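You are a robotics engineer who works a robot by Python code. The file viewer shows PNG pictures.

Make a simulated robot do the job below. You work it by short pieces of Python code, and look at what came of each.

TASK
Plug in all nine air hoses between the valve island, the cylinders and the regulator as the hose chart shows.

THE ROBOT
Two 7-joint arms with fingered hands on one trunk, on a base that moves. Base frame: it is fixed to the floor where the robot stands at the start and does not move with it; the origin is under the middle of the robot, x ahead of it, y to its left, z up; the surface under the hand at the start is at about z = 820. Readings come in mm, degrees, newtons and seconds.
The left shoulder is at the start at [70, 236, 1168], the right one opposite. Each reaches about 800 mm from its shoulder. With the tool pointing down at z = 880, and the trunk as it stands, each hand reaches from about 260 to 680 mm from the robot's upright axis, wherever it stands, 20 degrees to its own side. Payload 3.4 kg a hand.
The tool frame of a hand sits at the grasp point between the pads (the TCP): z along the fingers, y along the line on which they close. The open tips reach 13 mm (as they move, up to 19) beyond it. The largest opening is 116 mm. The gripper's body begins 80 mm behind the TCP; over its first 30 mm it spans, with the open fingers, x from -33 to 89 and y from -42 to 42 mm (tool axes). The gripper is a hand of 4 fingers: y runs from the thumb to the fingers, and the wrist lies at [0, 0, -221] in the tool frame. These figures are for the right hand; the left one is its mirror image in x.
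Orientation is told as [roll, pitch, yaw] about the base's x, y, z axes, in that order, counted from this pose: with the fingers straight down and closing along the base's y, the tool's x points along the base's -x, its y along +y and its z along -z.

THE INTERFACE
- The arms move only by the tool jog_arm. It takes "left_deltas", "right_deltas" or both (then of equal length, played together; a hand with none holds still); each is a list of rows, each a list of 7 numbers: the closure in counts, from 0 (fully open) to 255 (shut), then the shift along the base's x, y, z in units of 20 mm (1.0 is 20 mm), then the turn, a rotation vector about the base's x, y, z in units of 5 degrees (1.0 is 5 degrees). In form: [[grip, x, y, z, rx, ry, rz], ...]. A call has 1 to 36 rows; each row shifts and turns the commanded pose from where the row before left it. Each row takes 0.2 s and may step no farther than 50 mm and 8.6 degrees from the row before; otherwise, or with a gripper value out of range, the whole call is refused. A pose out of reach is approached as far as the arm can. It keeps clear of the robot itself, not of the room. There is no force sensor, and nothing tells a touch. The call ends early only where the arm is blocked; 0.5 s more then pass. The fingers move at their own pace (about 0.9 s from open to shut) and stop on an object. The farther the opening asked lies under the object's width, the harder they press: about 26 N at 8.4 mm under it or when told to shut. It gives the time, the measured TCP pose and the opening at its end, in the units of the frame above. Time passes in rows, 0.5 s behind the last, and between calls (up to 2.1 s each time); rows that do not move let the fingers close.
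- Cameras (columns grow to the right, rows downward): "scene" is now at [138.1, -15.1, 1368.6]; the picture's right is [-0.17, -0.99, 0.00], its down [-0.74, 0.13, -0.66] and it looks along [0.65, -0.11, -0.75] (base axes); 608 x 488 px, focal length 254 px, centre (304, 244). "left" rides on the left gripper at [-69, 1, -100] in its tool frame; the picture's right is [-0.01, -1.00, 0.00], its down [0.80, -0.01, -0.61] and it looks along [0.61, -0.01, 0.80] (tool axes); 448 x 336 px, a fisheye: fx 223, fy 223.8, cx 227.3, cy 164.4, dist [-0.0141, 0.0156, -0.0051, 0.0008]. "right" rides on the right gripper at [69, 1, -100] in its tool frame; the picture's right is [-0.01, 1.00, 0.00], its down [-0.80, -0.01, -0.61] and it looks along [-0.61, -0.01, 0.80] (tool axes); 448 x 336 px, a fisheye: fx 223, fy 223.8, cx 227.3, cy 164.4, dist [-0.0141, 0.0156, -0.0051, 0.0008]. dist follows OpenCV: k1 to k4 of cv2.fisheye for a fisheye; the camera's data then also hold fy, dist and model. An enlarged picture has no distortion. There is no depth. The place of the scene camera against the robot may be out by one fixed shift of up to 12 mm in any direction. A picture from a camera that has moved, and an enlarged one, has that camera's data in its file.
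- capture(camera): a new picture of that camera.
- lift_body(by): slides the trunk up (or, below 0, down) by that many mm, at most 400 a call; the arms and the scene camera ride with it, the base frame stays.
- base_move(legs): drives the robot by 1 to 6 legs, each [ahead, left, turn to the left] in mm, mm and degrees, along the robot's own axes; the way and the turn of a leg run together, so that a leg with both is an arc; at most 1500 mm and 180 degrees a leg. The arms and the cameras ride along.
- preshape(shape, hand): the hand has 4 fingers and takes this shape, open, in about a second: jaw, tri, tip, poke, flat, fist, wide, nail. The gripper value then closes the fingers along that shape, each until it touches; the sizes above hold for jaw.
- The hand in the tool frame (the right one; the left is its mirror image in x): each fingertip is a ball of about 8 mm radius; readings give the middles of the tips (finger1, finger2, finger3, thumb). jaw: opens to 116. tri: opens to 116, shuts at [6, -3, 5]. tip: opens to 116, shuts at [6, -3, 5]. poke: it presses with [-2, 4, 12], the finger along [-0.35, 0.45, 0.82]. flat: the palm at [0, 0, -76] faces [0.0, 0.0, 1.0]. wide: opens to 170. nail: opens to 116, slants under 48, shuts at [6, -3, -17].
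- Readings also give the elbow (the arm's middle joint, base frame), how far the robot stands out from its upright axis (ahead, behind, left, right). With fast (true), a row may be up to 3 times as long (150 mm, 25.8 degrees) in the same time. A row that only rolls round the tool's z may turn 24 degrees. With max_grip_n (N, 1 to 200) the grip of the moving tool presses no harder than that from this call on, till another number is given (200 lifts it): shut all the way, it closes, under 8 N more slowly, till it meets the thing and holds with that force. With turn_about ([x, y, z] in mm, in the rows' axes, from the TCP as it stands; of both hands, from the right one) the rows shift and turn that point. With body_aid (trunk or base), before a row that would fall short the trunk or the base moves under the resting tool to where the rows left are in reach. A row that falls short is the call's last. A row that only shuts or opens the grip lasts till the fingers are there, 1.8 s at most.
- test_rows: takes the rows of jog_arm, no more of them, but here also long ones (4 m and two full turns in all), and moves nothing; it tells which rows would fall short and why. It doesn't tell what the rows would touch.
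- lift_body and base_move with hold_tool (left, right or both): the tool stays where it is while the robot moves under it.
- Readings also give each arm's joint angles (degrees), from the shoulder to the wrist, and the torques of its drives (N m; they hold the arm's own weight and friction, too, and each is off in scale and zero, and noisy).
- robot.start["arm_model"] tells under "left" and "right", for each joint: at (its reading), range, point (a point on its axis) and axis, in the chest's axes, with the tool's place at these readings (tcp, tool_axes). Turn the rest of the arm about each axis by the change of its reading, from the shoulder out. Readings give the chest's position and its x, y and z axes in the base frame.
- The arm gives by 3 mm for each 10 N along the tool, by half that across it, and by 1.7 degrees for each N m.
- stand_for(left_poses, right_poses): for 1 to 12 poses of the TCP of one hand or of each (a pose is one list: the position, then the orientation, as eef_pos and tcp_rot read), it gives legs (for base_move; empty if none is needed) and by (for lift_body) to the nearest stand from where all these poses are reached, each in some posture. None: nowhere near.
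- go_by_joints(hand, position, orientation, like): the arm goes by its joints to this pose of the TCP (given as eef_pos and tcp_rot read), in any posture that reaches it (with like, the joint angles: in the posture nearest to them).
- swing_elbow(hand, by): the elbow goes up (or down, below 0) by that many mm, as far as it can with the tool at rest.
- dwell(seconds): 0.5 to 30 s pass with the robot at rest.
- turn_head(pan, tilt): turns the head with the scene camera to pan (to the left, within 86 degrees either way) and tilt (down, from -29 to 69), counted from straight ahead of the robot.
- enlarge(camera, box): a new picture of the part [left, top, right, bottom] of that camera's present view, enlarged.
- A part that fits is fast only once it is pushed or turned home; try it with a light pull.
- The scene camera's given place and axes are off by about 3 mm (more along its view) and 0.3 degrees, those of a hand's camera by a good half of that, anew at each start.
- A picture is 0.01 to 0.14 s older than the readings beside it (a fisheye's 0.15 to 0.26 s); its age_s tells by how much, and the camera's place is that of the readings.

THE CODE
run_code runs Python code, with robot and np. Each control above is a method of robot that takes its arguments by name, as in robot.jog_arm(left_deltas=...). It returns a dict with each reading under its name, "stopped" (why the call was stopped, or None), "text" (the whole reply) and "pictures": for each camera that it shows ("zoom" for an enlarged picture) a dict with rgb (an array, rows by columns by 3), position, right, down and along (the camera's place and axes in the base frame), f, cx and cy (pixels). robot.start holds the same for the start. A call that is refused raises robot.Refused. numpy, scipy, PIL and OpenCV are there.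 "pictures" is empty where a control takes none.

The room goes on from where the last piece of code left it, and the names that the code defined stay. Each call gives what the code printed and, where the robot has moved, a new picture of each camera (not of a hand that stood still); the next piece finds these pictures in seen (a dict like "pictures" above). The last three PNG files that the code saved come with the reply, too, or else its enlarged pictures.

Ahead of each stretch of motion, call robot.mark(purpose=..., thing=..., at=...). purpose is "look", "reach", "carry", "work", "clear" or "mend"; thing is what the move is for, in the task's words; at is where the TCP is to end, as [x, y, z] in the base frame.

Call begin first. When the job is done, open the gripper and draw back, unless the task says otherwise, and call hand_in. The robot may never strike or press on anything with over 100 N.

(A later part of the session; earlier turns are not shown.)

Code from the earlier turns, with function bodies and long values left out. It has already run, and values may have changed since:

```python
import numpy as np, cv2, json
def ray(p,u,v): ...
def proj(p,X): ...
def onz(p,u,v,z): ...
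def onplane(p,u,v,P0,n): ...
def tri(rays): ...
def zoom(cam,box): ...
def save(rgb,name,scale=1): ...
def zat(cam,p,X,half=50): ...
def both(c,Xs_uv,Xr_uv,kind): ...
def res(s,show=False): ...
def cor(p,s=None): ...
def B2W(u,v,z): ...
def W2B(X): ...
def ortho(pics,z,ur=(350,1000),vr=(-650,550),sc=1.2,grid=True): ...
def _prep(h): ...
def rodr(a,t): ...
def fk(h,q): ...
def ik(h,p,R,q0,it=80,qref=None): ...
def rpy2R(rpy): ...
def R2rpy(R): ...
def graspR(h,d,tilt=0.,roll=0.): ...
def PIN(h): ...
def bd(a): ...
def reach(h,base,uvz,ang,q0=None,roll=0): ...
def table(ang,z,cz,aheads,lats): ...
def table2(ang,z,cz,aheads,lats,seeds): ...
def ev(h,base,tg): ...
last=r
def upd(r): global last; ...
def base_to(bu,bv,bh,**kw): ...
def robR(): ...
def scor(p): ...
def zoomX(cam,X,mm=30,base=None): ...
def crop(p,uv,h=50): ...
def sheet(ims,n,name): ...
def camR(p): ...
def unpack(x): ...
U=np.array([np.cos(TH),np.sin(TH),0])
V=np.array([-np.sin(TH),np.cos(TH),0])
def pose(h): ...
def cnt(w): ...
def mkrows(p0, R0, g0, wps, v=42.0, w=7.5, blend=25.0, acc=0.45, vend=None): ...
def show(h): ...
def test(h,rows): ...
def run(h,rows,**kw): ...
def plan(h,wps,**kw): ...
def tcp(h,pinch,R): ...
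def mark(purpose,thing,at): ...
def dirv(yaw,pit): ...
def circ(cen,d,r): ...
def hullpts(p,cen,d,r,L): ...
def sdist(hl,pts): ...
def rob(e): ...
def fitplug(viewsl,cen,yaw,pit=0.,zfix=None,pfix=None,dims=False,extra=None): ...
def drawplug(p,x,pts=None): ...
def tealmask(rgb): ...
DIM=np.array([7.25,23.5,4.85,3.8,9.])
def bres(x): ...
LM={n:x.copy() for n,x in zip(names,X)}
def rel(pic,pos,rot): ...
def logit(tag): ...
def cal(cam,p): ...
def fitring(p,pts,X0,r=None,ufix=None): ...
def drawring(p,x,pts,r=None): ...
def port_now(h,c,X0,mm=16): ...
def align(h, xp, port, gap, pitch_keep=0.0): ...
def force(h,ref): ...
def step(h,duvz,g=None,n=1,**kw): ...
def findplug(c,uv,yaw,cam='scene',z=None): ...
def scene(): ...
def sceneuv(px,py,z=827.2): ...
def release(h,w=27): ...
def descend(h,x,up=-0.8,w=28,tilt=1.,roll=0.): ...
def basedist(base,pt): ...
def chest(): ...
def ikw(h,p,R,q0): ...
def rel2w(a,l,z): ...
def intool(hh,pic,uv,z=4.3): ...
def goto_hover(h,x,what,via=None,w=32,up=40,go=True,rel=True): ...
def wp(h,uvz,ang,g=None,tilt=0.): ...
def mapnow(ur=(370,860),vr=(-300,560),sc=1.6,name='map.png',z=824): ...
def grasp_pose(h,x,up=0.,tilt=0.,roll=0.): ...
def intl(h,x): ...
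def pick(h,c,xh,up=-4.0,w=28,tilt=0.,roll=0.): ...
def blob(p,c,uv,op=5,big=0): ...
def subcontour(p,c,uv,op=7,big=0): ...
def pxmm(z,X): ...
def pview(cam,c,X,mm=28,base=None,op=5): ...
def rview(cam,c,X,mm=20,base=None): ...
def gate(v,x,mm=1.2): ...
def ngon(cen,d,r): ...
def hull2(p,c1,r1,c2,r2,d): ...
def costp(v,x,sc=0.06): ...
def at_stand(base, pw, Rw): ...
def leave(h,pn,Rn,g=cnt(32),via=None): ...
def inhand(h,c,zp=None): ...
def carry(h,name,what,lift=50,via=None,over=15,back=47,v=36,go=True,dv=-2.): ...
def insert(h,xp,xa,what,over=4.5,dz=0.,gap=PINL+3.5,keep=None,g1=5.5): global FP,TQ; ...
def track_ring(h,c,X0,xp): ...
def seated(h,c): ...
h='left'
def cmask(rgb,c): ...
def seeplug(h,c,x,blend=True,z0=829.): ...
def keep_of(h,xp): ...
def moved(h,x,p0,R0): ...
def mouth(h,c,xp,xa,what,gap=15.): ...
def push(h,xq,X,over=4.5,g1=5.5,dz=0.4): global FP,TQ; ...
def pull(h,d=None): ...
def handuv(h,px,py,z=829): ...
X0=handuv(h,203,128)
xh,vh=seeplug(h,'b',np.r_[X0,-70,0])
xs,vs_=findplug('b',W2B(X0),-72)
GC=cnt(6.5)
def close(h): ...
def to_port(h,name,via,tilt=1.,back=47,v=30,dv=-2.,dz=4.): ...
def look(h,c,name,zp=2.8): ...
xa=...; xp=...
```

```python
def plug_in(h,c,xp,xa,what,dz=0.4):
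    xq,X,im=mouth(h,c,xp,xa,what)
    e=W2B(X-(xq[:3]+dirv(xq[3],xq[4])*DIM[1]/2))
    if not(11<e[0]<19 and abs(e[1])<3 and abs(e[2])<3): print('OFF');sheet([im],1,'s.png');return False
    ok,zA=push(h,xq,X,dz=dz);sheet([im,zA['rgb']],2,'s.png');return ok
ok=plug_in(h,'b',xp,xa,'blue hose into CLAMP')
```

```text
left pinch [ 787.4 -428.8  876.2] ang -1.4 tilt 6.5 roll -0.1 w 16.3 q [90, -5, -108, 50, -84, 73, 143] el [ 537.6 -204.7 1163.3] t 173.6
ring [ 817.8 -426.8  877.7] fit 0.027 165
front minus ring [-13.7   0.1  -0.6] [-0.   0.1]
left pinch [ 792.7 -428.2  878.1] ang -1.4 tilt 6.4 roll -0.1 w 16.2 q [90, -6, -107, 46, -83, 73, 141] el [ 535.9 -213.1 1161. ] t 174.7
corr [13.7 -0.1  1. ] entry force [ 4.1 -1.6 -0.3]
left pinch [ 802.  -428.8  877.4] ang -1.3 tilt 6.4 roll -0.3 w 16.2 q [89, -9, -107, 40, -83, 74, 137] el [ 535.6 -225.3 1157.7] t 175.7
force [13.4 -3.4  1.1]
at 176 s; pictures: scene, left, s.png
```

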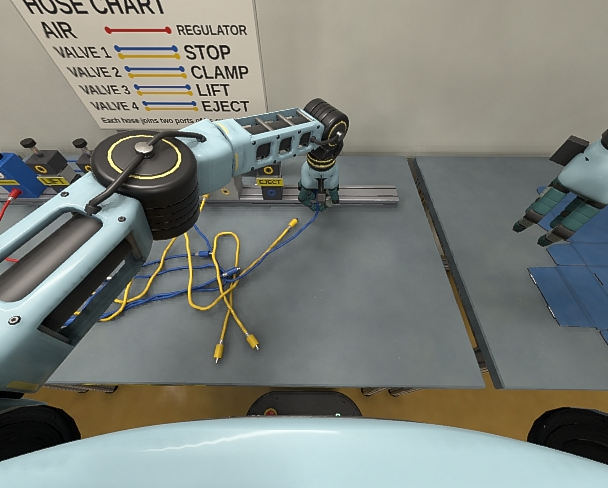

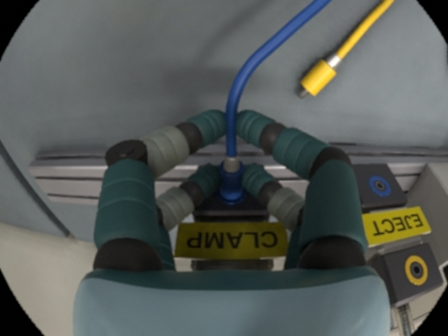

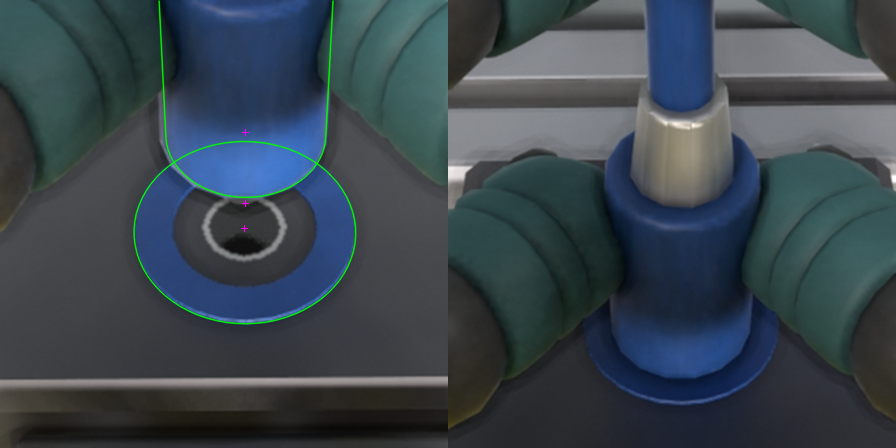

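```python
zB=pull(h)
xy,vy=findplug('y',sceneuv(293,222),-38)
GC=cnt(7.5)
def close(h): run(h,[[GC,0,0,0,0,0,0],[GC,0,0,0,0,0,0]],max_grip_n=15)
p,R=pose(h);pg,Rg=grasp_pose(h,xy,50)
release(h);mark('reach','yellow hose for CLAMP, second plug',pg-[0,0,50])
run(h,plan(h,[(p+[0,0,26]-20*U,R,cnt(27)),(pg+[0,0,25]-5*U,Rg,cnt(28)),(pg,Rg,cnt(28))],v=30))
xh,vh=seeplug(h,'y',xy)
sheet([zB['rgb'],drawplug(vy[0],xy,vy[1]),drawplug(vh[0],xh,vh[1])],3,'s.png')
```

```text
left pinch [ 800.8 -427.2  877.3] ang -1.3 tilt 6.6 roll -0.1 w 16.0 q [90, -7, -107, 44, -83, 73, 140] el [ 534.3 -219.2 1159.7] t 176.8
pulled 6.5 force [-6.5  1.4  2.8]
found [ 753.8 -359.1  827.2] yaw -35.0 fit 0.077
left pinch [ 797.6 -428.   878.7] ang -1.3 tilt 6.5 roll 0.0 w 26.7 q [90, -7, -107, 44, -83, 74, 140] el [ 535.7 -216.3 1159.1] t 178.2
left pinch [ 751.3 -358.   877.5] ang -34.6 tilt 0.0 roll 0.0 w 27.0 q [92, 14, -106, 70, -82, 76, 110] el [ 539.6 -119.3 1176.1] t 180.4
hand sees [ 751.5 -361.   830.9] [-34.9  -0.6] fit 0.018
  blended [ 752.  -361.4  830. ] [-34.9   0.1]
at 180 s; pictures: scene, left, s.png
```

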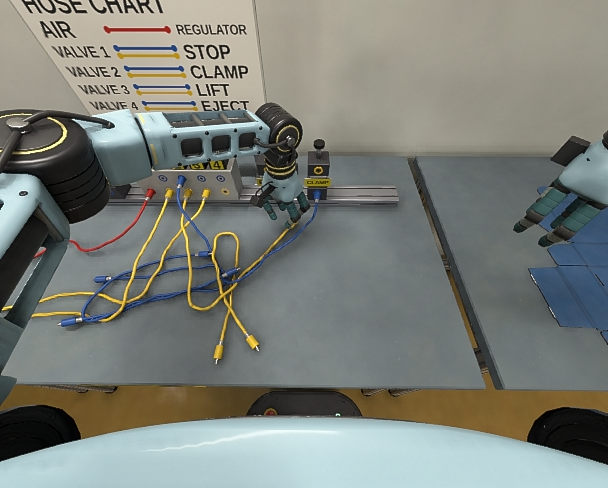

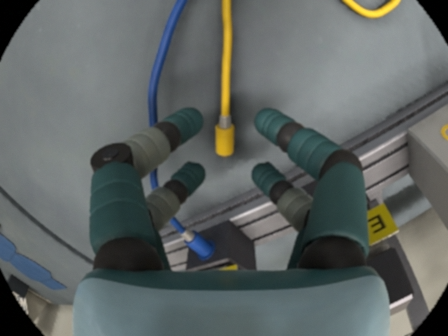

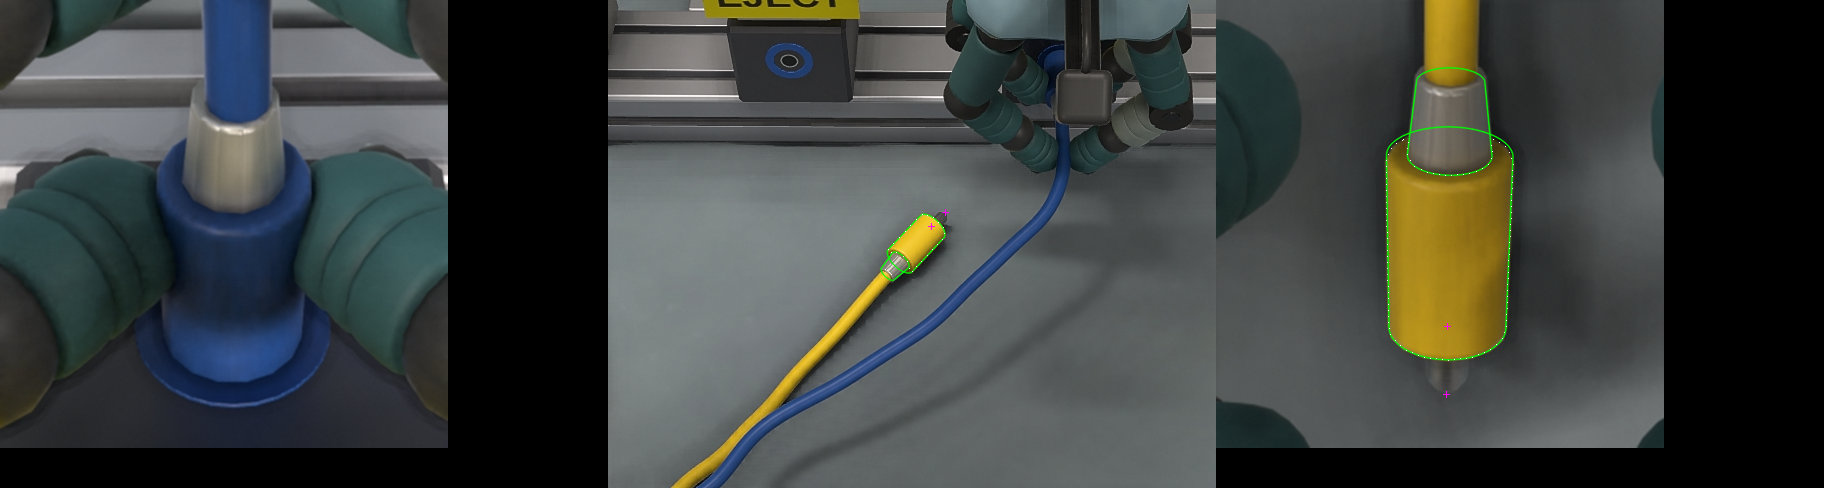

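```python
if pick(h,'y',xh):
    p,R=pose(h);mark('carry','yellow hose, second plug to CLAMP',tcp(h,LM['CLAMPy']-16*U,graspR(h,U,1)))
    if to_port(h,'CLAMPy',[(p+[0,0,50]-6*U,R,GC),wp(h,(735,-415,940),-22)],v=26,dv=1): xp,xa=look(h,'y','CLAMPy')
```

```text
left pinch [ 749.7 -358.5  829.3] ang -35.0 tilt -0.2 roll 0.0 w 28.5 q [87, 12, -108, 66, -85, 72, 110] el [ 539.9 -126.9 1149.1] t 181.8
contact [-1.2  0.9 -0.9]
plug [ 752.2 -360.5  828.2] yaw/pit [-34.8  -0. ] in tool [3.2 0.3 1.1] fit 0.04
left pinch [ 749.8 -359.   828.2] ang -35.1 tilt -0.1 roll 0.0 w 13.8 q [87, 12, -108, 67, -85, 72, 110] el [ 539.9 -126.9 1149.1] t 183.1
left pinch [ 775.4 -426.9  951.9] ang 0.0 tilt 0.9 roll 0.1 w 8.8 q [98, -4, -104, 48, -76, 84, 141] el [ 538.3 -205.9 1201.9] t 186.3
plug [ 699.4 -426.3 1028.5] yaw/pit [ 24.3 -62.8] in tool [-74.8  -0.5 -77.8] fit 0.104
  blended [ 748.9 -425.5  984.2] [ 39.8 -37.6] [-26.   -1.3 -32.7]
port [ 817.8 -426.6  951.2] fit 0.045
   off map [-3.8  1.3  2.9]
at 186 s; pictures: scene, left, s.png
```

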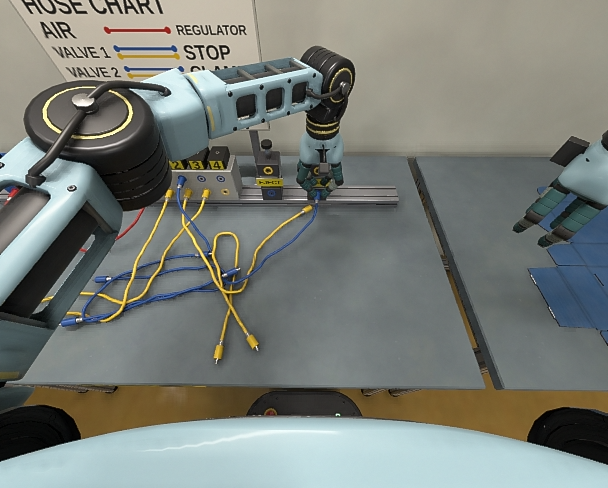

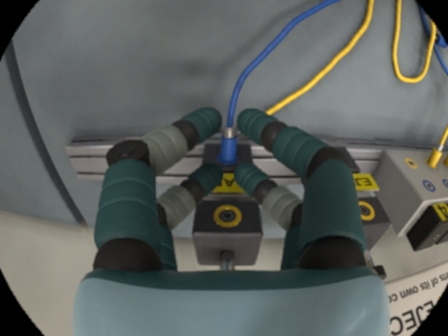

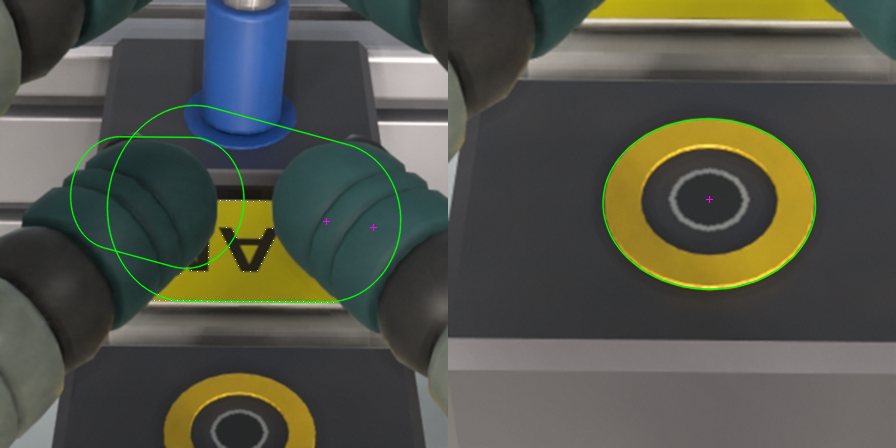

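```python
_=mapnow(ur=(420,860),vr=(-480,260),sc=1.9)
z1=zoom('scene',[190,215,290,310]);z2=zoom('scene',[270,170,350,235]);z3=zoom('left',[225,60,345,180])
sheet([z1['rgb'],z2['rgb'],z3['rgb']],3,'s.png')
```

```text
at 186 s; pictures: map.png, s.png
```

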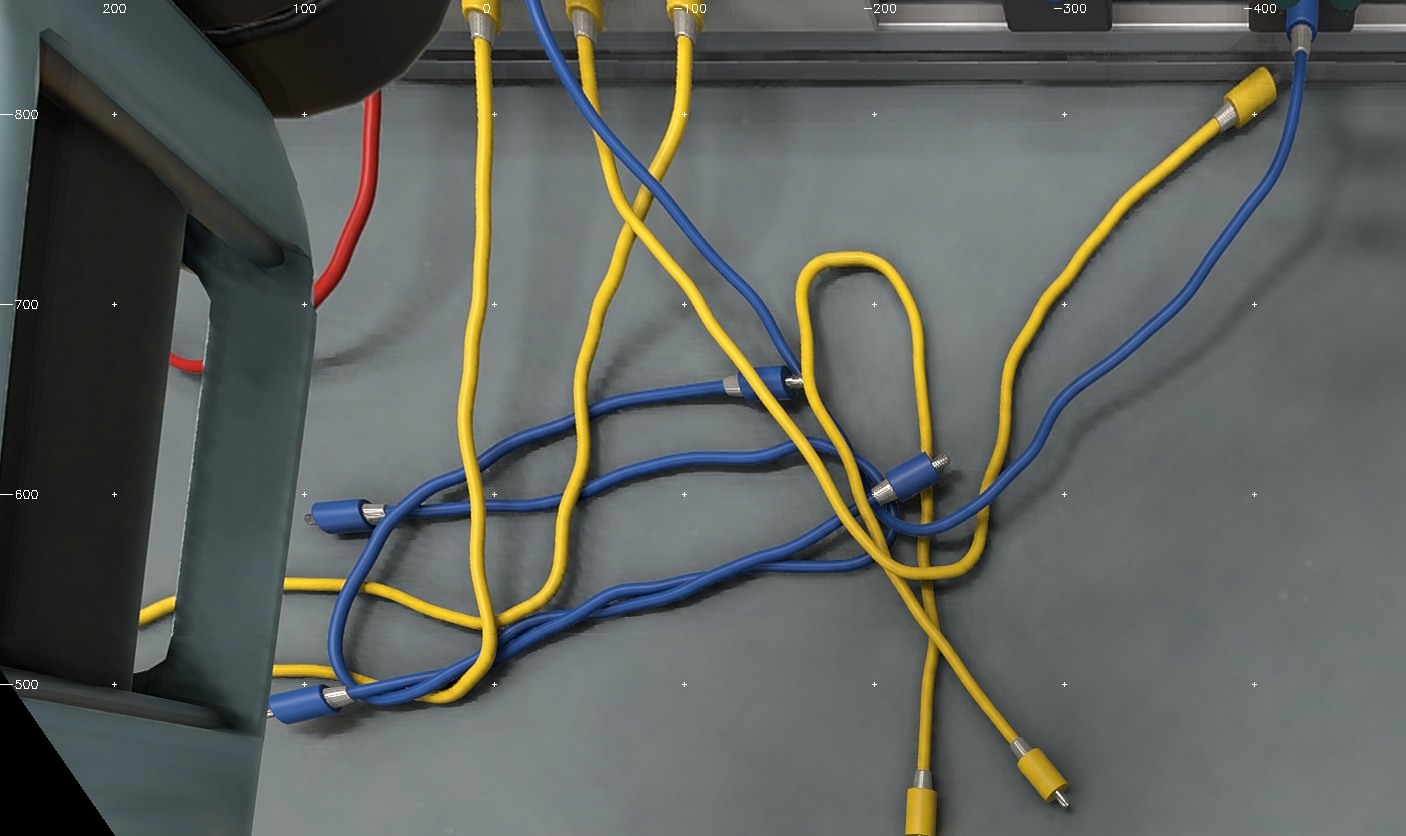

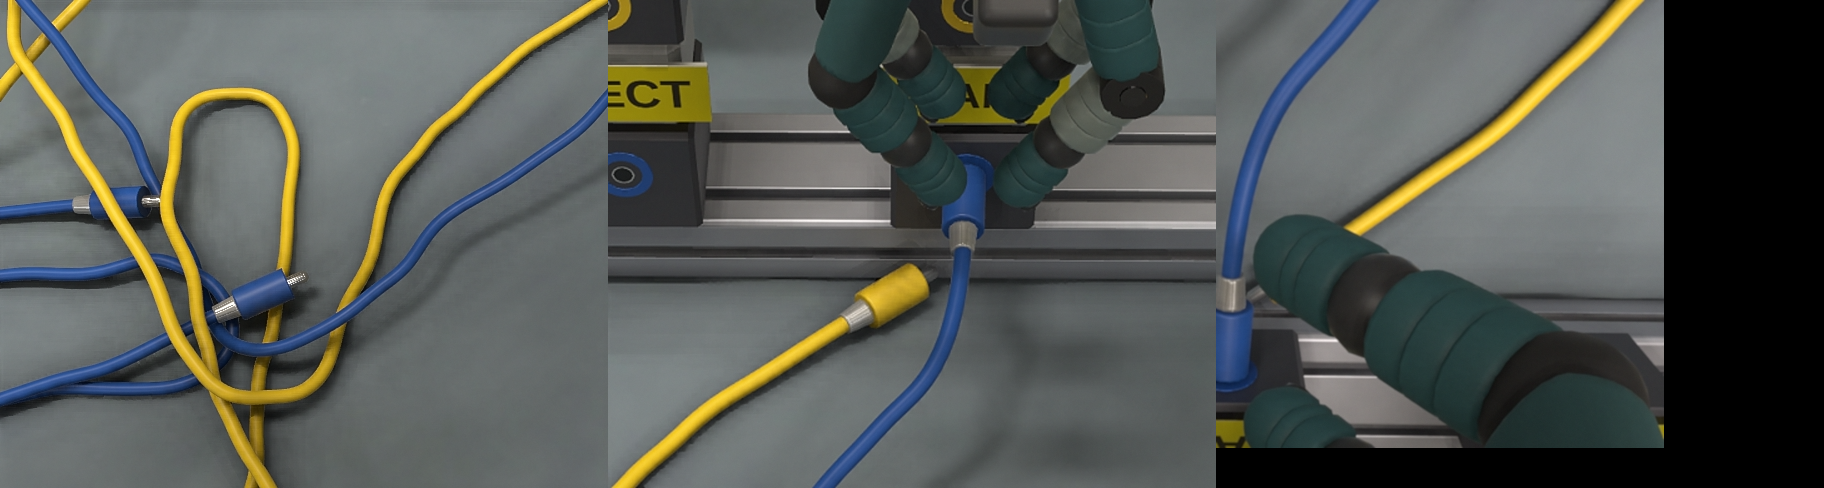

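```python
xy,vy=findplug('y',(806,-398),-55)
zs_=cal('scene',z2)
hp=[W2B(onz(zs_,*uv,zz)) for uv,zz in [((850-608,320),827),((815-608,342),826),((780-608,362),825),((715-608,400),824),((655-608,452),823)]]
print(hp)
print('rail foot',W2B(onz(zs_,700-608,279,820)),'ejectR',W2B(onplane(zs_,699-608,226,B2W(821.4,0,0),U)),'label',W2B(onplane(zs_,710-608,122,B2W(819,0,0),U)))
P=(hp[1]+hp[2])/2
w1=wp(h,(P[0]-8,P[1],875),-28,cnt(18))
mark('mend','yellow hose for CLAMP, slipped plug',w1[0]-[0,0,45])
run(h,plan(h,[wp(h,(755,-385,935),-15,cnt(18)),w1],v=30))
zw=cal(h,zoom(h,[150,80,310,240]));im=drawplug(zw,xy)
for q in hp: cv2.drawMarker(im,tuple(np.round(proj(zw,B2W(*q))).astype(int).tolist()),(255,0,255),cv2.MARKER_CROSS,7,1)
sheet([im],1,'s.png')
```

```text
found [ 805.8 -397.7  827.2] yaw -51.6 fit 0.043
[array([ 793.7, -382.6,  827. ]), array([ 783.9, -370. ,  826. ]), array([ 775.1, -357.5,  825. ]), array([ 758.1, -334.8,  824. ]), array([ 735.3, -314.8,  823. ])]
rail foot [ 820.1 -325.5  820. ] ejectR [ 821.4 -327.1  847. ] label [ 819.  -335.   899.8]
left pinch [ 770.6 -362.4  874.4] ang -28.3 tilt -0.1 roll 0.1 w 19.6 q [91, 9, -107, 62, -81, 76, 113] el [ 542.1 -139.6 1169. ] t 188.2
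at 188 s; pictures: scene, left, s.png
```

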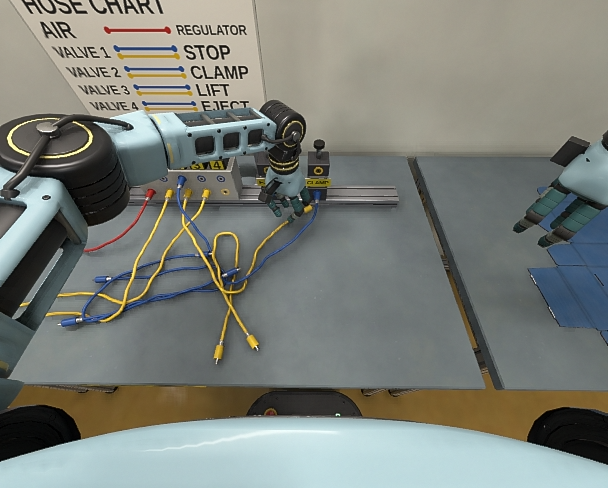

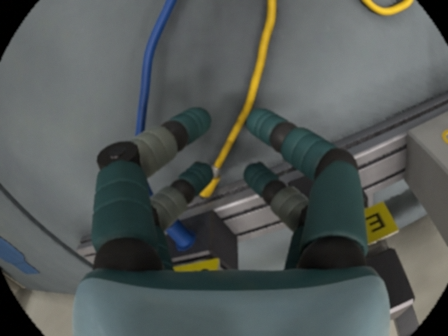

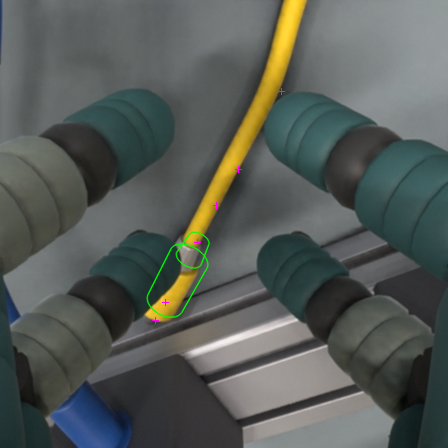

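```python
tq=last[h+'_joint torques']
run(h,plan(h,[wp(h,(778,-366,850),-14,cnt(20)),wp(h,(778,-366,827),-14,cnt(20))],v=16,blend=6));print(force(h,tq))
zA=zoom(h,[165,100,295,230])
run(h,[[255,0,0,0,0,0,0],[255,0,0,0,0,0,0]],max_grip_n=10);print(force(h,tq))
zB=zoom(h,[165,100,295,230])
sheet([zA['rgb'],zB['rgb']],2,'s.png')
```

```text
left pinch [ 778.1 -365.1  828.9] ang -14.1 tilt 0.2 roll -0.3 w 21.4 q [86, 5, -109, 54, -82, 72, 125] el [ 540.9 -162.1 1141.5] t 189.7
[ 0.5 -0.2 -2.6]
left pinch [ 776.7 -365.   832. ] ang -13.7 tilt 0.5 roll -0.2 w 0.0 q [86, 5, -108, 54, -82, 72, 125] el [ 542.3 -159.8 1148.4] t 191.0
[-0.4 -1.  -7.3]
at 191 s; pictures: scene, left, s.png
```

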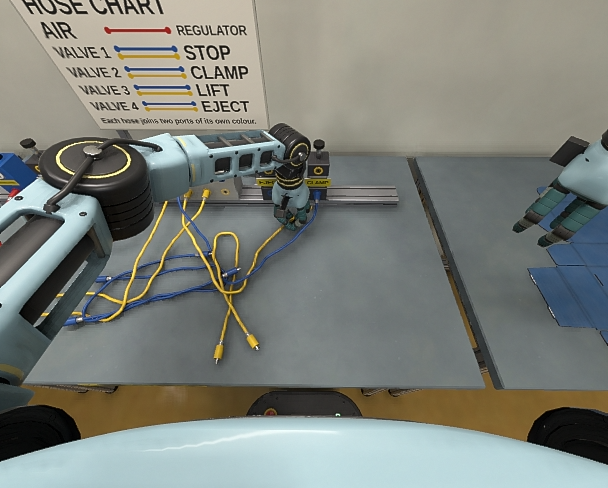

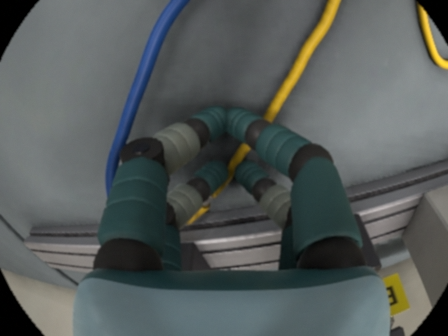

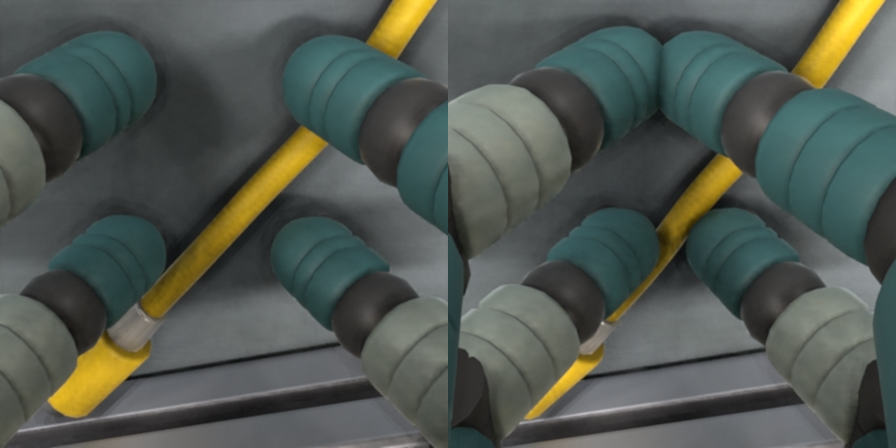

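```python
p,R=pose(h)
run(h,plan(h,[(p+B2W(-55,46,1.0),R,255)],v=14));zA=zoom(h,[165,100,295,230])
p,R=pose(h);run(h,[[cnt(22),0,0,0,0,0,0]])
X0=handuv(h,190,215);print(W2B(X0))
zB=zoom(h,[140,100,300,260]);z2=zoom('scene',[240,180,340,260])
sheet([zA['rgb'],zB['rgb'],z2['rgb']],3,'s.png')
```

```text
left pinch [ 722.4 -321.   830.8] ang -13.7 tilt 0.3 roll -0.1 w 0.0 q [91, 21, -111, 82, -87, 69, 136] el [ 534.4  -80.8 1166.4] t 195.5
left pinch [ 722.6 -320.   829.4] ang -13.5 tilt 0.2 roll -0.1 w 16.9 q [91, 21, -112, 82, -87, 69, 136] el [ 534.   -80.3 1165. ] t 197.1
[ 756.  -357.4  829. ]
at 197 s; pictures: scene, left, s.png
```

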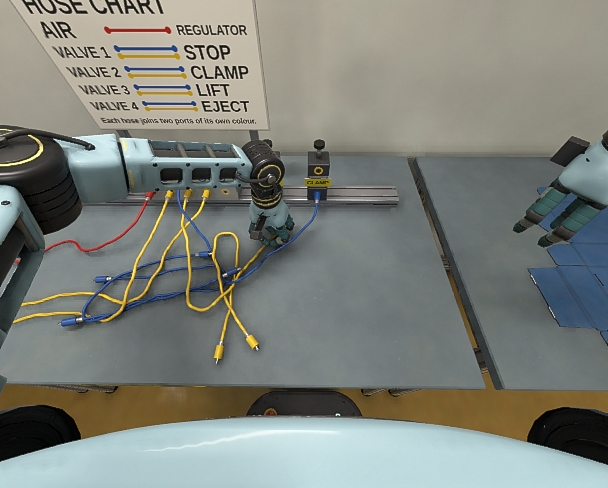

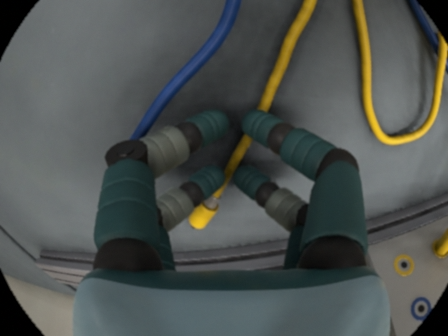

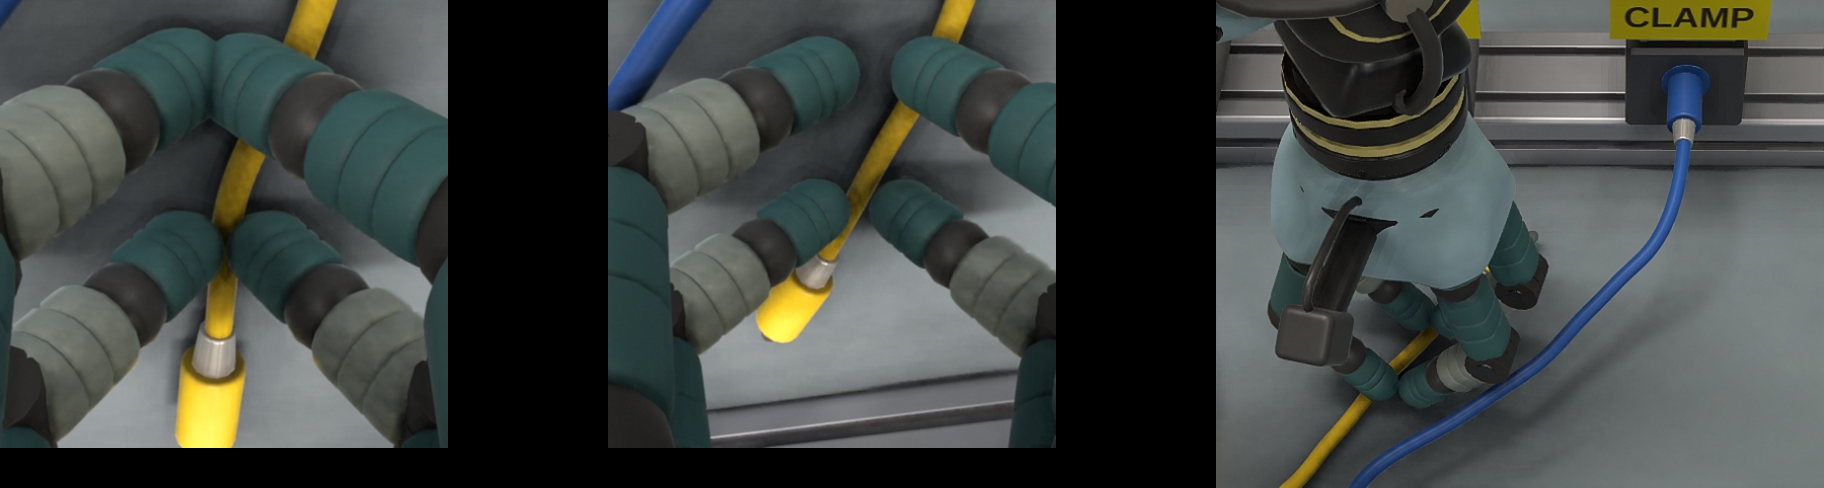

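```python
X0=handuv(h,204,217);xy=np.r_[X0,-35,0];print(W2B(X0))
p,R=pose(h);pg,Rg=grasp_pose(h,xy,30)
run(h,plan(h,[(p+[0,0,24],R,cnt(26)),(pg,Rg,cnt(28))],v=24,blend=10))
xh,vh=seeplug(h,'y',xy)
GC=cnt(8.5)
def close(h): run(h,[[GC,0,0,0,0,0,0],[GC,0,0,0,0,0,0]],max_grip_n=12)
def pick(h,c,xh,up=-5.5,w=28,tilt=0.,roll=0.,table=True):
    tq=last[h+'_joint torques']
    descend(h,xh,up=up,tilt=tilt,w=w,roll=roll);F=force(h,tq);print('contact',F)
    if table and F[2]>-4.5: step(h,(0,0,-2.2));print('contact',force(h,tq))
    x9,v9=inhand(h,c);t=intl(h,x9)
    if not(1.5<t[0]<7.5 and abs(t[1])<3.2 and t[2]<0.8):
        print('NOT READY');sheet([drawplug(v9[0],x9,v9[1])],1,'s.png');return False
    close(h);x9,v9=inhand(h,c);sheet([drawplug(v9[0],x9,v9[1])],1,'s.png');return True
ok=pick(h,'y',xh)
```

```text
[ 760.4 -347.5  829. ]
left pinch [ 756.7 -345.2  860.7] ang -35.5 tilt 0.0 roll -0.3 w 29.0 q [91, 14, -107, 69, -83, 74, 108] el [ 538.9 -116.2 1165.4] t 198.9
hand sees [ 733.6 -325.7  878.1] [-33.9 -51.3] fit 0.182
  blended [ 747.2 -332.7  853.5] [-38.3 -36.4]
left pinch [ 744.9 -331.9  851.8] ang -38.1 tilt 0.0 roll 0.6 w 29.6 q [90, 18, -108, 73, -84, 73, 106] el [ 538.2  -98.2 1165.6] t 200.1
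contact [ 0.1 -0.  -0.9]
left pinch [ 744.4 -331.7  847.8] ang -38.1 tilt 0.0 roll 0.6 w 29.6 q [90, 18, -108, 74, -84, 72, 106] el [ 534.4  -96.2 1165.7] t 200.6
contact [-0.4  0.1 -1. ]
plug [ 757.  -339.7  829.3] yaw/pit [-40.6  -0.1] in tool [14.8 -1.7 18.5] fit 0.028
NOT READY
at 201 s; pictures: scene, left, s.png
```

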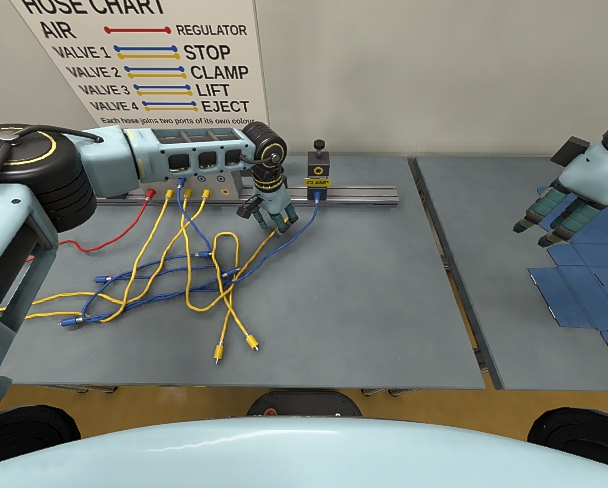

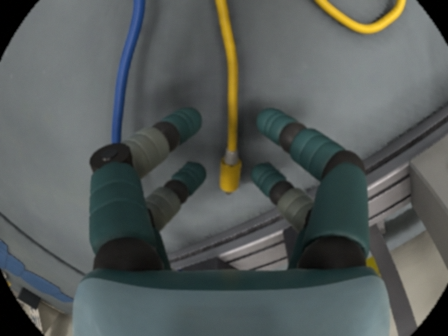

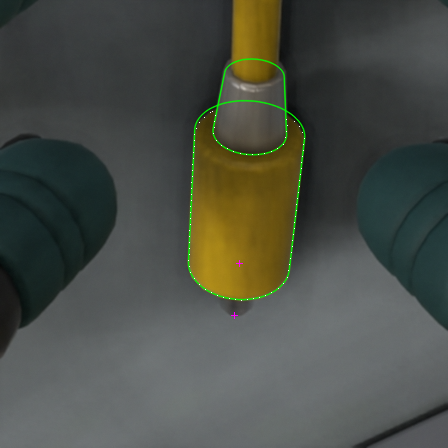

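```python
def seeplug(h,c,x,blend=True,z0=829.,zr=(822,838)):
    v=pview(h,c,x[:3],28);X0=onz(v[0],*((v[1].min(0)+v[1].max(0))/2),x[2])
    v=pview(h,c,X0,26);best=None
    for dy in(0,-15,15):
        x2,e=fitplug([v],X0,x[3]+dy,0,zfix=x[2]+1,pfix=0)
        if best is None or e<best[1]: best=(x2,e)
    x2=best[0];v=gate(v,x2,2.0);x2,e=fitplug([v],x2[:3],x2[3],x2[4]);v=gate(v,x2);x2,e=fitplug([v],x2[:3],x2[3],x2[4]);print('hand sees',W2B(x2[:3]),x2[3:],'fit',e)
    if e>0.09 or not zr[0]<x2[2]<zr[1]:
        sheet([drawplug(v[0],x2,v[1])],1,'s.png');raise RuntimeError('doubtful fit')
    if blend: x2,e=fitplug([v],x2[:3],x2[3],x2[4],zfix=(x2[2]+z0)/2);print('  blended',W2B(x2[:3]),x2[3:])
    return x2,v
xh,vh=seeplug(h,'y',np.r_[B2W(757,-339.7,829),-40,0])
ok=pick(h,'y',xh)
```

```text
hand sees [ 756.9 -339.5  829.7] [-40.6  -0.2] fit 0.027
  blended [ 757.1 -339.7  829.3] [-40.6   0. ]
left pinch [ 755.1 -337.8  829. ] ang -40.5 tilt 0.3 roll -0.3 w 29.4 q [88, 15, -109, 68, -85, 71, 102] el [ 542.6 -114.2 1150.2] t 202.0
contact [ 2.7 -0.9 -6.2]
plug [ 758.9 -340.4  829.9] yaw/pit [-40.5   0.2] in tool [ 4.6 -0.4 -0.9] fit 0.044
left pinch [ 756.2 -338.3  827.6] ang -40.5 tilt 0.4 roll -0.4 w 15.8 q [87, 15, -109, 68, -85, 71, 102] el [ 542.6 -114.2 1150.2] t 203.3
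plug [ 759.4 -340.3  830.5] yaw/pit [-40.7   0.1] in tool [ 3.7 -0.6 -2.8] fit 0.041
at 203 s; pictures: scene, left, s.png
```

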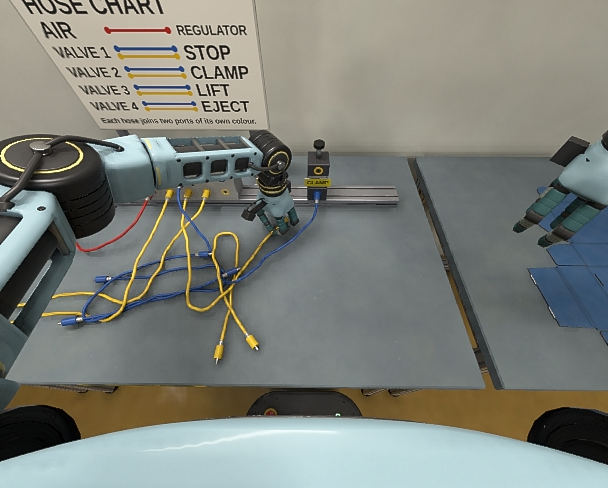

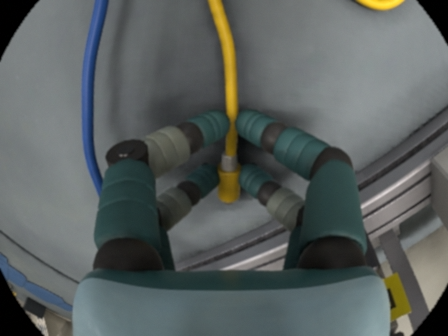

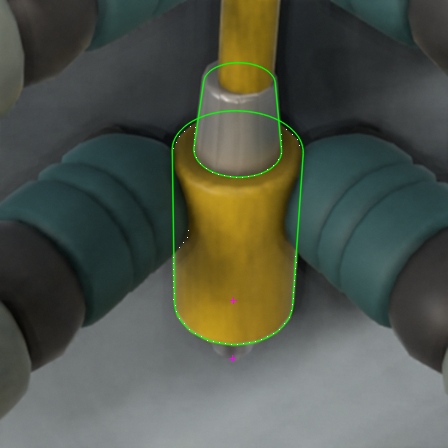

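```python
p,R=pose(h);mark('carry','yellow hose, second plug to CLAMP',tcp(h,LM['CLAMPy']-16*U,graspR(h,U,1)))
wps=[wp(h,(752,-345,890),-40,tilt=10),wp(h,(750,-425,930),-45,tilt=16),wp(h,(755,-505,955),-50,tilt=18)]
rows=plan(h,wps,v=24);t=test(h,rows);print(t[:200])
if t.startswith('every'):
    run(h,rows);x9,v9=inhand(h,'y');t_=intl(h,x9)
    if abs(t_[0]-4)<4 and t_[2]<5:
        if to_port(h,'CLAMPy',[],v=24,dv=1,dz=2): xp,xa=look(h,'y','CLAMPy',1.5)
    else: sheet([drawplug(v9[0],x9,v9[1])],1,'s.png')
```

```text
every row is in reach
left fingertips at the last pose, as now bent (base frame): [[574.0, -652.0, 945.0], [585.0, -688.0, 955.0], [607.0, -677.0, 955.0], [591.0, -646.0, 945.0]]
left pinch [ 753.9 -504.2  953.6] ang -50.2 tilt 17.7 roll -0.1 w 9.5 q [96, 2, -100, 68, -86, 66, 106] el [ 542.4 -175.  1195.3] t 206.4
plug [ 756.4 -507.   954.8] yaw/pit [-50.5  15.3] in tool [ 4.  -0.2 -0. ] fit 0.043
left pinch [ 776.1 -427.   949.4] ang 0.0 tilt 0.9 roll 0.1 w 7.6 q [97, -5, -102, 48, -77, 84, 141] el [ 536.8 -205.6 1198.9] t 209.2
plug [ 691.5 -424.5 1035.3] yaw/pit [ 16.1 -63. ] in tool [-83.2  -2.4 -87.3] fit 0.158
  blended [ 755.3 -436.4  986.5] [91.7  1.3] [-20.2   9.4 -37.4]
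port [ 819.4 -425.5  951.5] fit 0.043
   off map [-2.3  2.5  3.3]
at 209 s; pictures: scene, left, s.png
```

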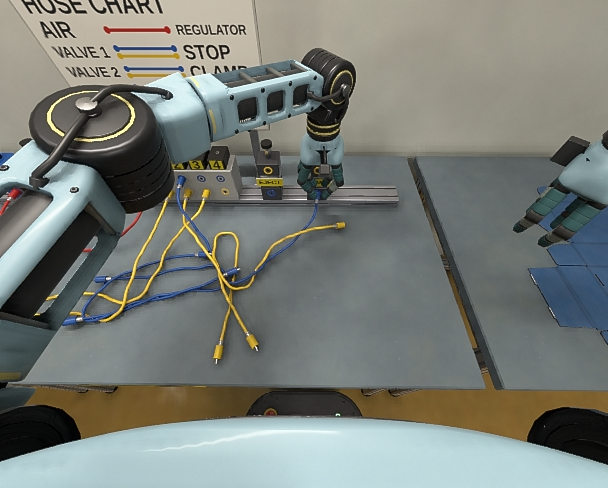

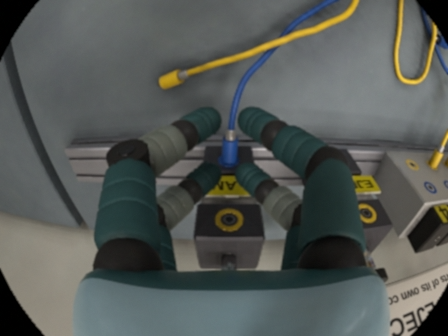

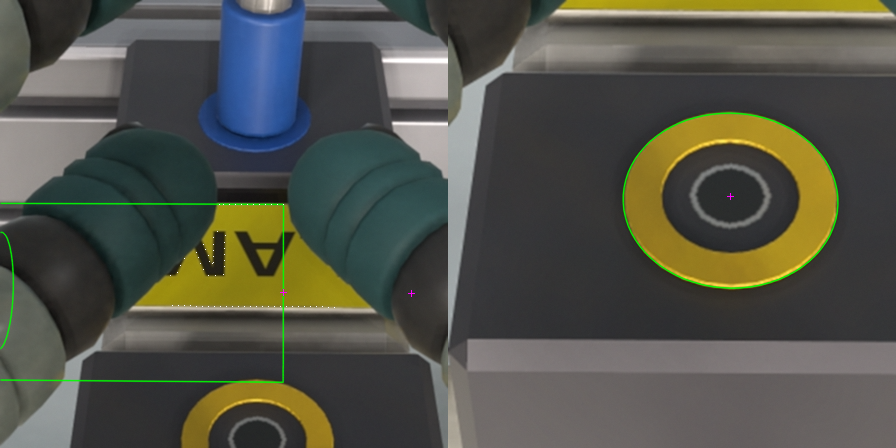

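```python
X0=handuv(h,171,80,830);print(W2B(X0))
xy,vy=seeplug(h,'y',np.r_[X0,-75,0])
p,R=pose(h);pg,Rg=grasp_pose(h,xy,40)
mark('mend','yellow hose for CLAMP, slipped plug',pg-[0,0,40])
rows=plan(h,[wp(h,(750,-465,935),-45,cnt(28)),(pg,Rg,cnt(28))],v=30);t=test(h,rows);print(t[:100])
if t.startswith('every'):
    run(h,rows);xh,vh=seeplug(h,'y',xy)
    sheet([drawplug(vy[0],xy,vy[1]),drawplug(vh[0],xh,vh[1])],2,'s.png')
```

```text
[ 749.7 -487.6  830. ]
hand sees [ 747.  -484.5  837. ] [-67.1 -19.3] fit 0.022
  blended [ 748.2 -485.7  833. ] [-67.4 -17.7]
every row is in reach
left fingertips at the last pose, as now bent (base frame): [[577.0, -624.0, 8
left pinch [ 745.2 -480.1  875.1] ang -67.5 tilt -0.1 roll -0.2 w 26.3 q [87, -12, -103, 40, -82, 80, 75] el [ 529.  -244.1 1153.9] t 212.6
hand sees [ 744.2 -482.5  834.5] [-67.2 -19.1] fit 0.03
  blended [ 744.9 -484.3  831.8] [-67.2 -18.1]
at 213 s; pictures: scene, left, s.png
```

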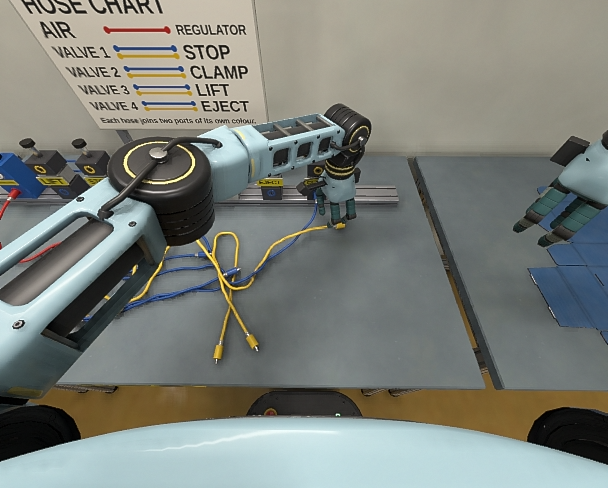

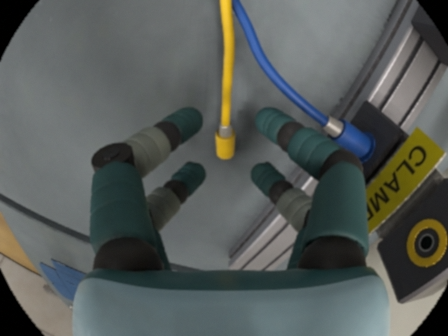

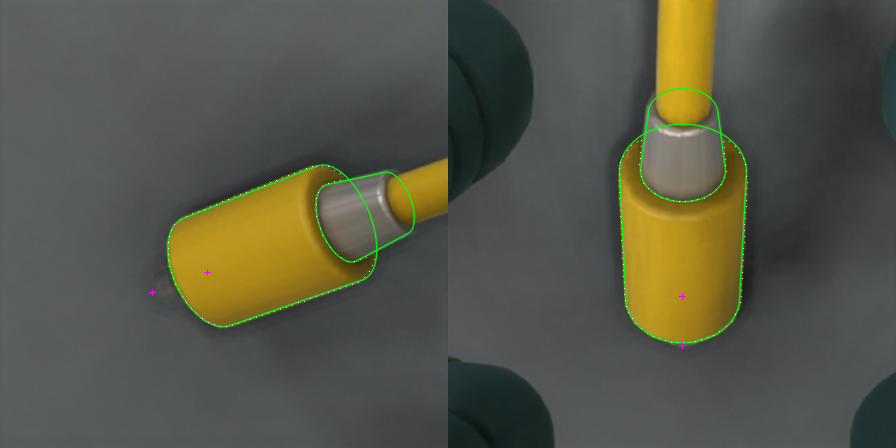

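```python
xg=xh.copy();xg[2]=832.3
pg,Rg=grasp_pose(h,xg,-2.5,-8,8);pg=pg-1.5*bd(xg[3]+90)
tq=last[h+'_joint torques']
rows=plan(h,[(pg+[0,0,16]-3*bd(xg[3]+90),Rg,cnt(23)),(pg,Rg,cnt(23))],v=16,blend=6);print(test(h,rows)[:60]);run(h,rows);print(force(h,tq))
def inhand(h,c,zp=None,pit0=None):
    p,R=pose(h);d=R[:,0]*(1 if h=='left' else -1);c0=p+R@PIN(h)+5*d+1*R[:,2];yw=np.degrees(np.arctan2(d@V,d@U));pt=np.degrees(np.arcsin(d[2]))
    z=cal(h,zoomX(h,c0,26));pts,ok=subcontour(z,c,proj(z,c0),5,int(6*pxmm(z,c0)));v=gate((z,pts[ok]),np.r_[c0,yw,pt],4.5)
    if len(v[1])<60: raise RuntimeError('no plug in hand')
    def ex(x): return np.r_[(x[:3]-c0)/8,(x[4]-pt)/30]
    x,e=fitplug([v],c0,yw,pt-3,extra=ex);v=gate(v,x);x,e=fitplug([v],x[:3],x[3],x[4],extra=ex)
    dt=R.T@dirv(x[3],x[4]);print('plug',W2B(x[:3]),'yaw/pit',x[3:],'in tool',intl(h,x),'rel pitch %.1f yaw %.1f'%(-np.degrees(np.arcsin(dt[2])),np.degrees(np.arcsin(dt[1]))),'fit',e)
    if zp is not None:
        tz=intl(h,x)[2];zt=tz+0.55*(zp-tz)
        x,e=fitplug([v],x[:3],x[3],x[4],extra=lambda y:np.array([(intl(h,y)[2]-zt)/0.05]));print('  blended',W2B(x[:3]),x[3:],intl(h,x))
    return x,v
x9,v9=inhand(h,'y');zw=zoom(h,[160,70,380,250])
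sheet([drawplug(v9[0],x9,v9[1]),zw['rgb']],2,'s.png')
```

```text
left hand would fall short: row 4 (row 4: the arm would meet
left pinch [ 742.2 -483.2  843.1] ang -66.4 tilt -7.3 roll -7.3 w 22.4 q [79, -23, -96, 27, -102, 85, 75] el [ 505.7 -287.9 1122.9] t 213.8
[-2.4 -1.2 -1.9]
plug [ 733.2 -467.4  866.6] yaw/pit [-46.5 -64.9] in tool [-21.   -0.9 -21.1] rel pitch -59.3 yaw -1.9 fit 0.2
at 214 s; pictures: scene, left, s.png
```

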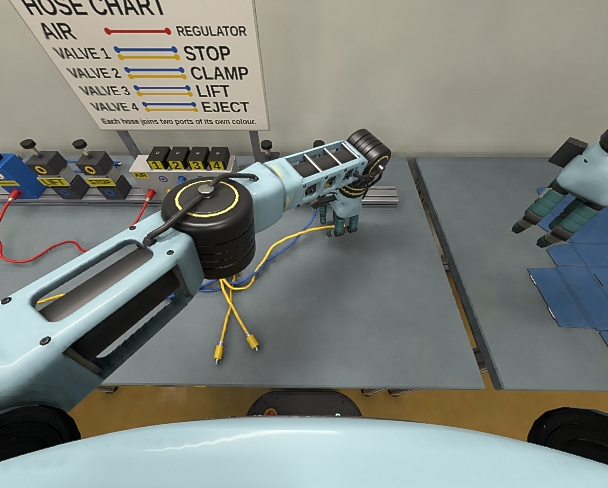

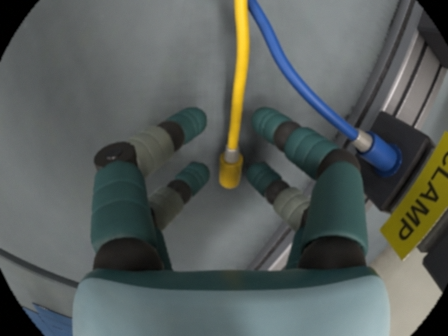

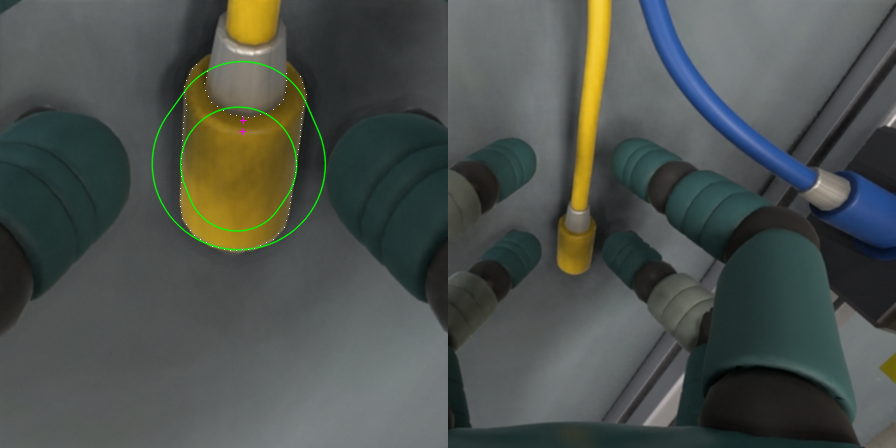

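```python
xh,vh=seeplug(h,'y',xg,z0=831.5)
for tl in(-3,-1,1):
    pg,Rg=grasp_pose(h,xh,-3.0,tl,6);pg=pg-1.0*bd(xh[3]+90)
    rows=plan(h,[(pg,Rg,cnt(23))],v=10,w=4);t=test(h,rows);print(tl,t[:200].split('\n')[0])
    if t.startswith('every'): break
if t.startswith('every'):
    run(h,rows);print(force(h,tq))
    v9=pview(h,'y',xh[:3],26);x9,e=fitplug([v9],xh[:3],xh[3],xh[4]);print(W2B(x9[:3]),x9[3:],intl(h,x9),e)
    zw=zoom(h,[160,70,380,250]);sheet([drawplug(v9[0],x9,v9[1]),zw['rgb']],2,'s.png')
```

```text
hand sees [ 745.7 -484.2  833.7] [-67.1 -19.2] fit 0.043
  blended [ 746.1 -484.8  832.6] [-67.2 -18.7]
-3 every row is in reach
left pinch [ 741.6 -482.8  831.4] ang -66.5 tilt -3.3 roll -6.4 w 22.4 q [78, -16, -96, 38, -103, 81, 79] el [ 520.3 -260.9 1114.9] t 215.1
[-1.8 -1.6 -1.8]
[ 744.6 -485.2  832.6] [-67.2 -18.7] [ 3.4 -1.9 -1.2] 0.049
at 215 s; pictures: scene, left, s.png
```

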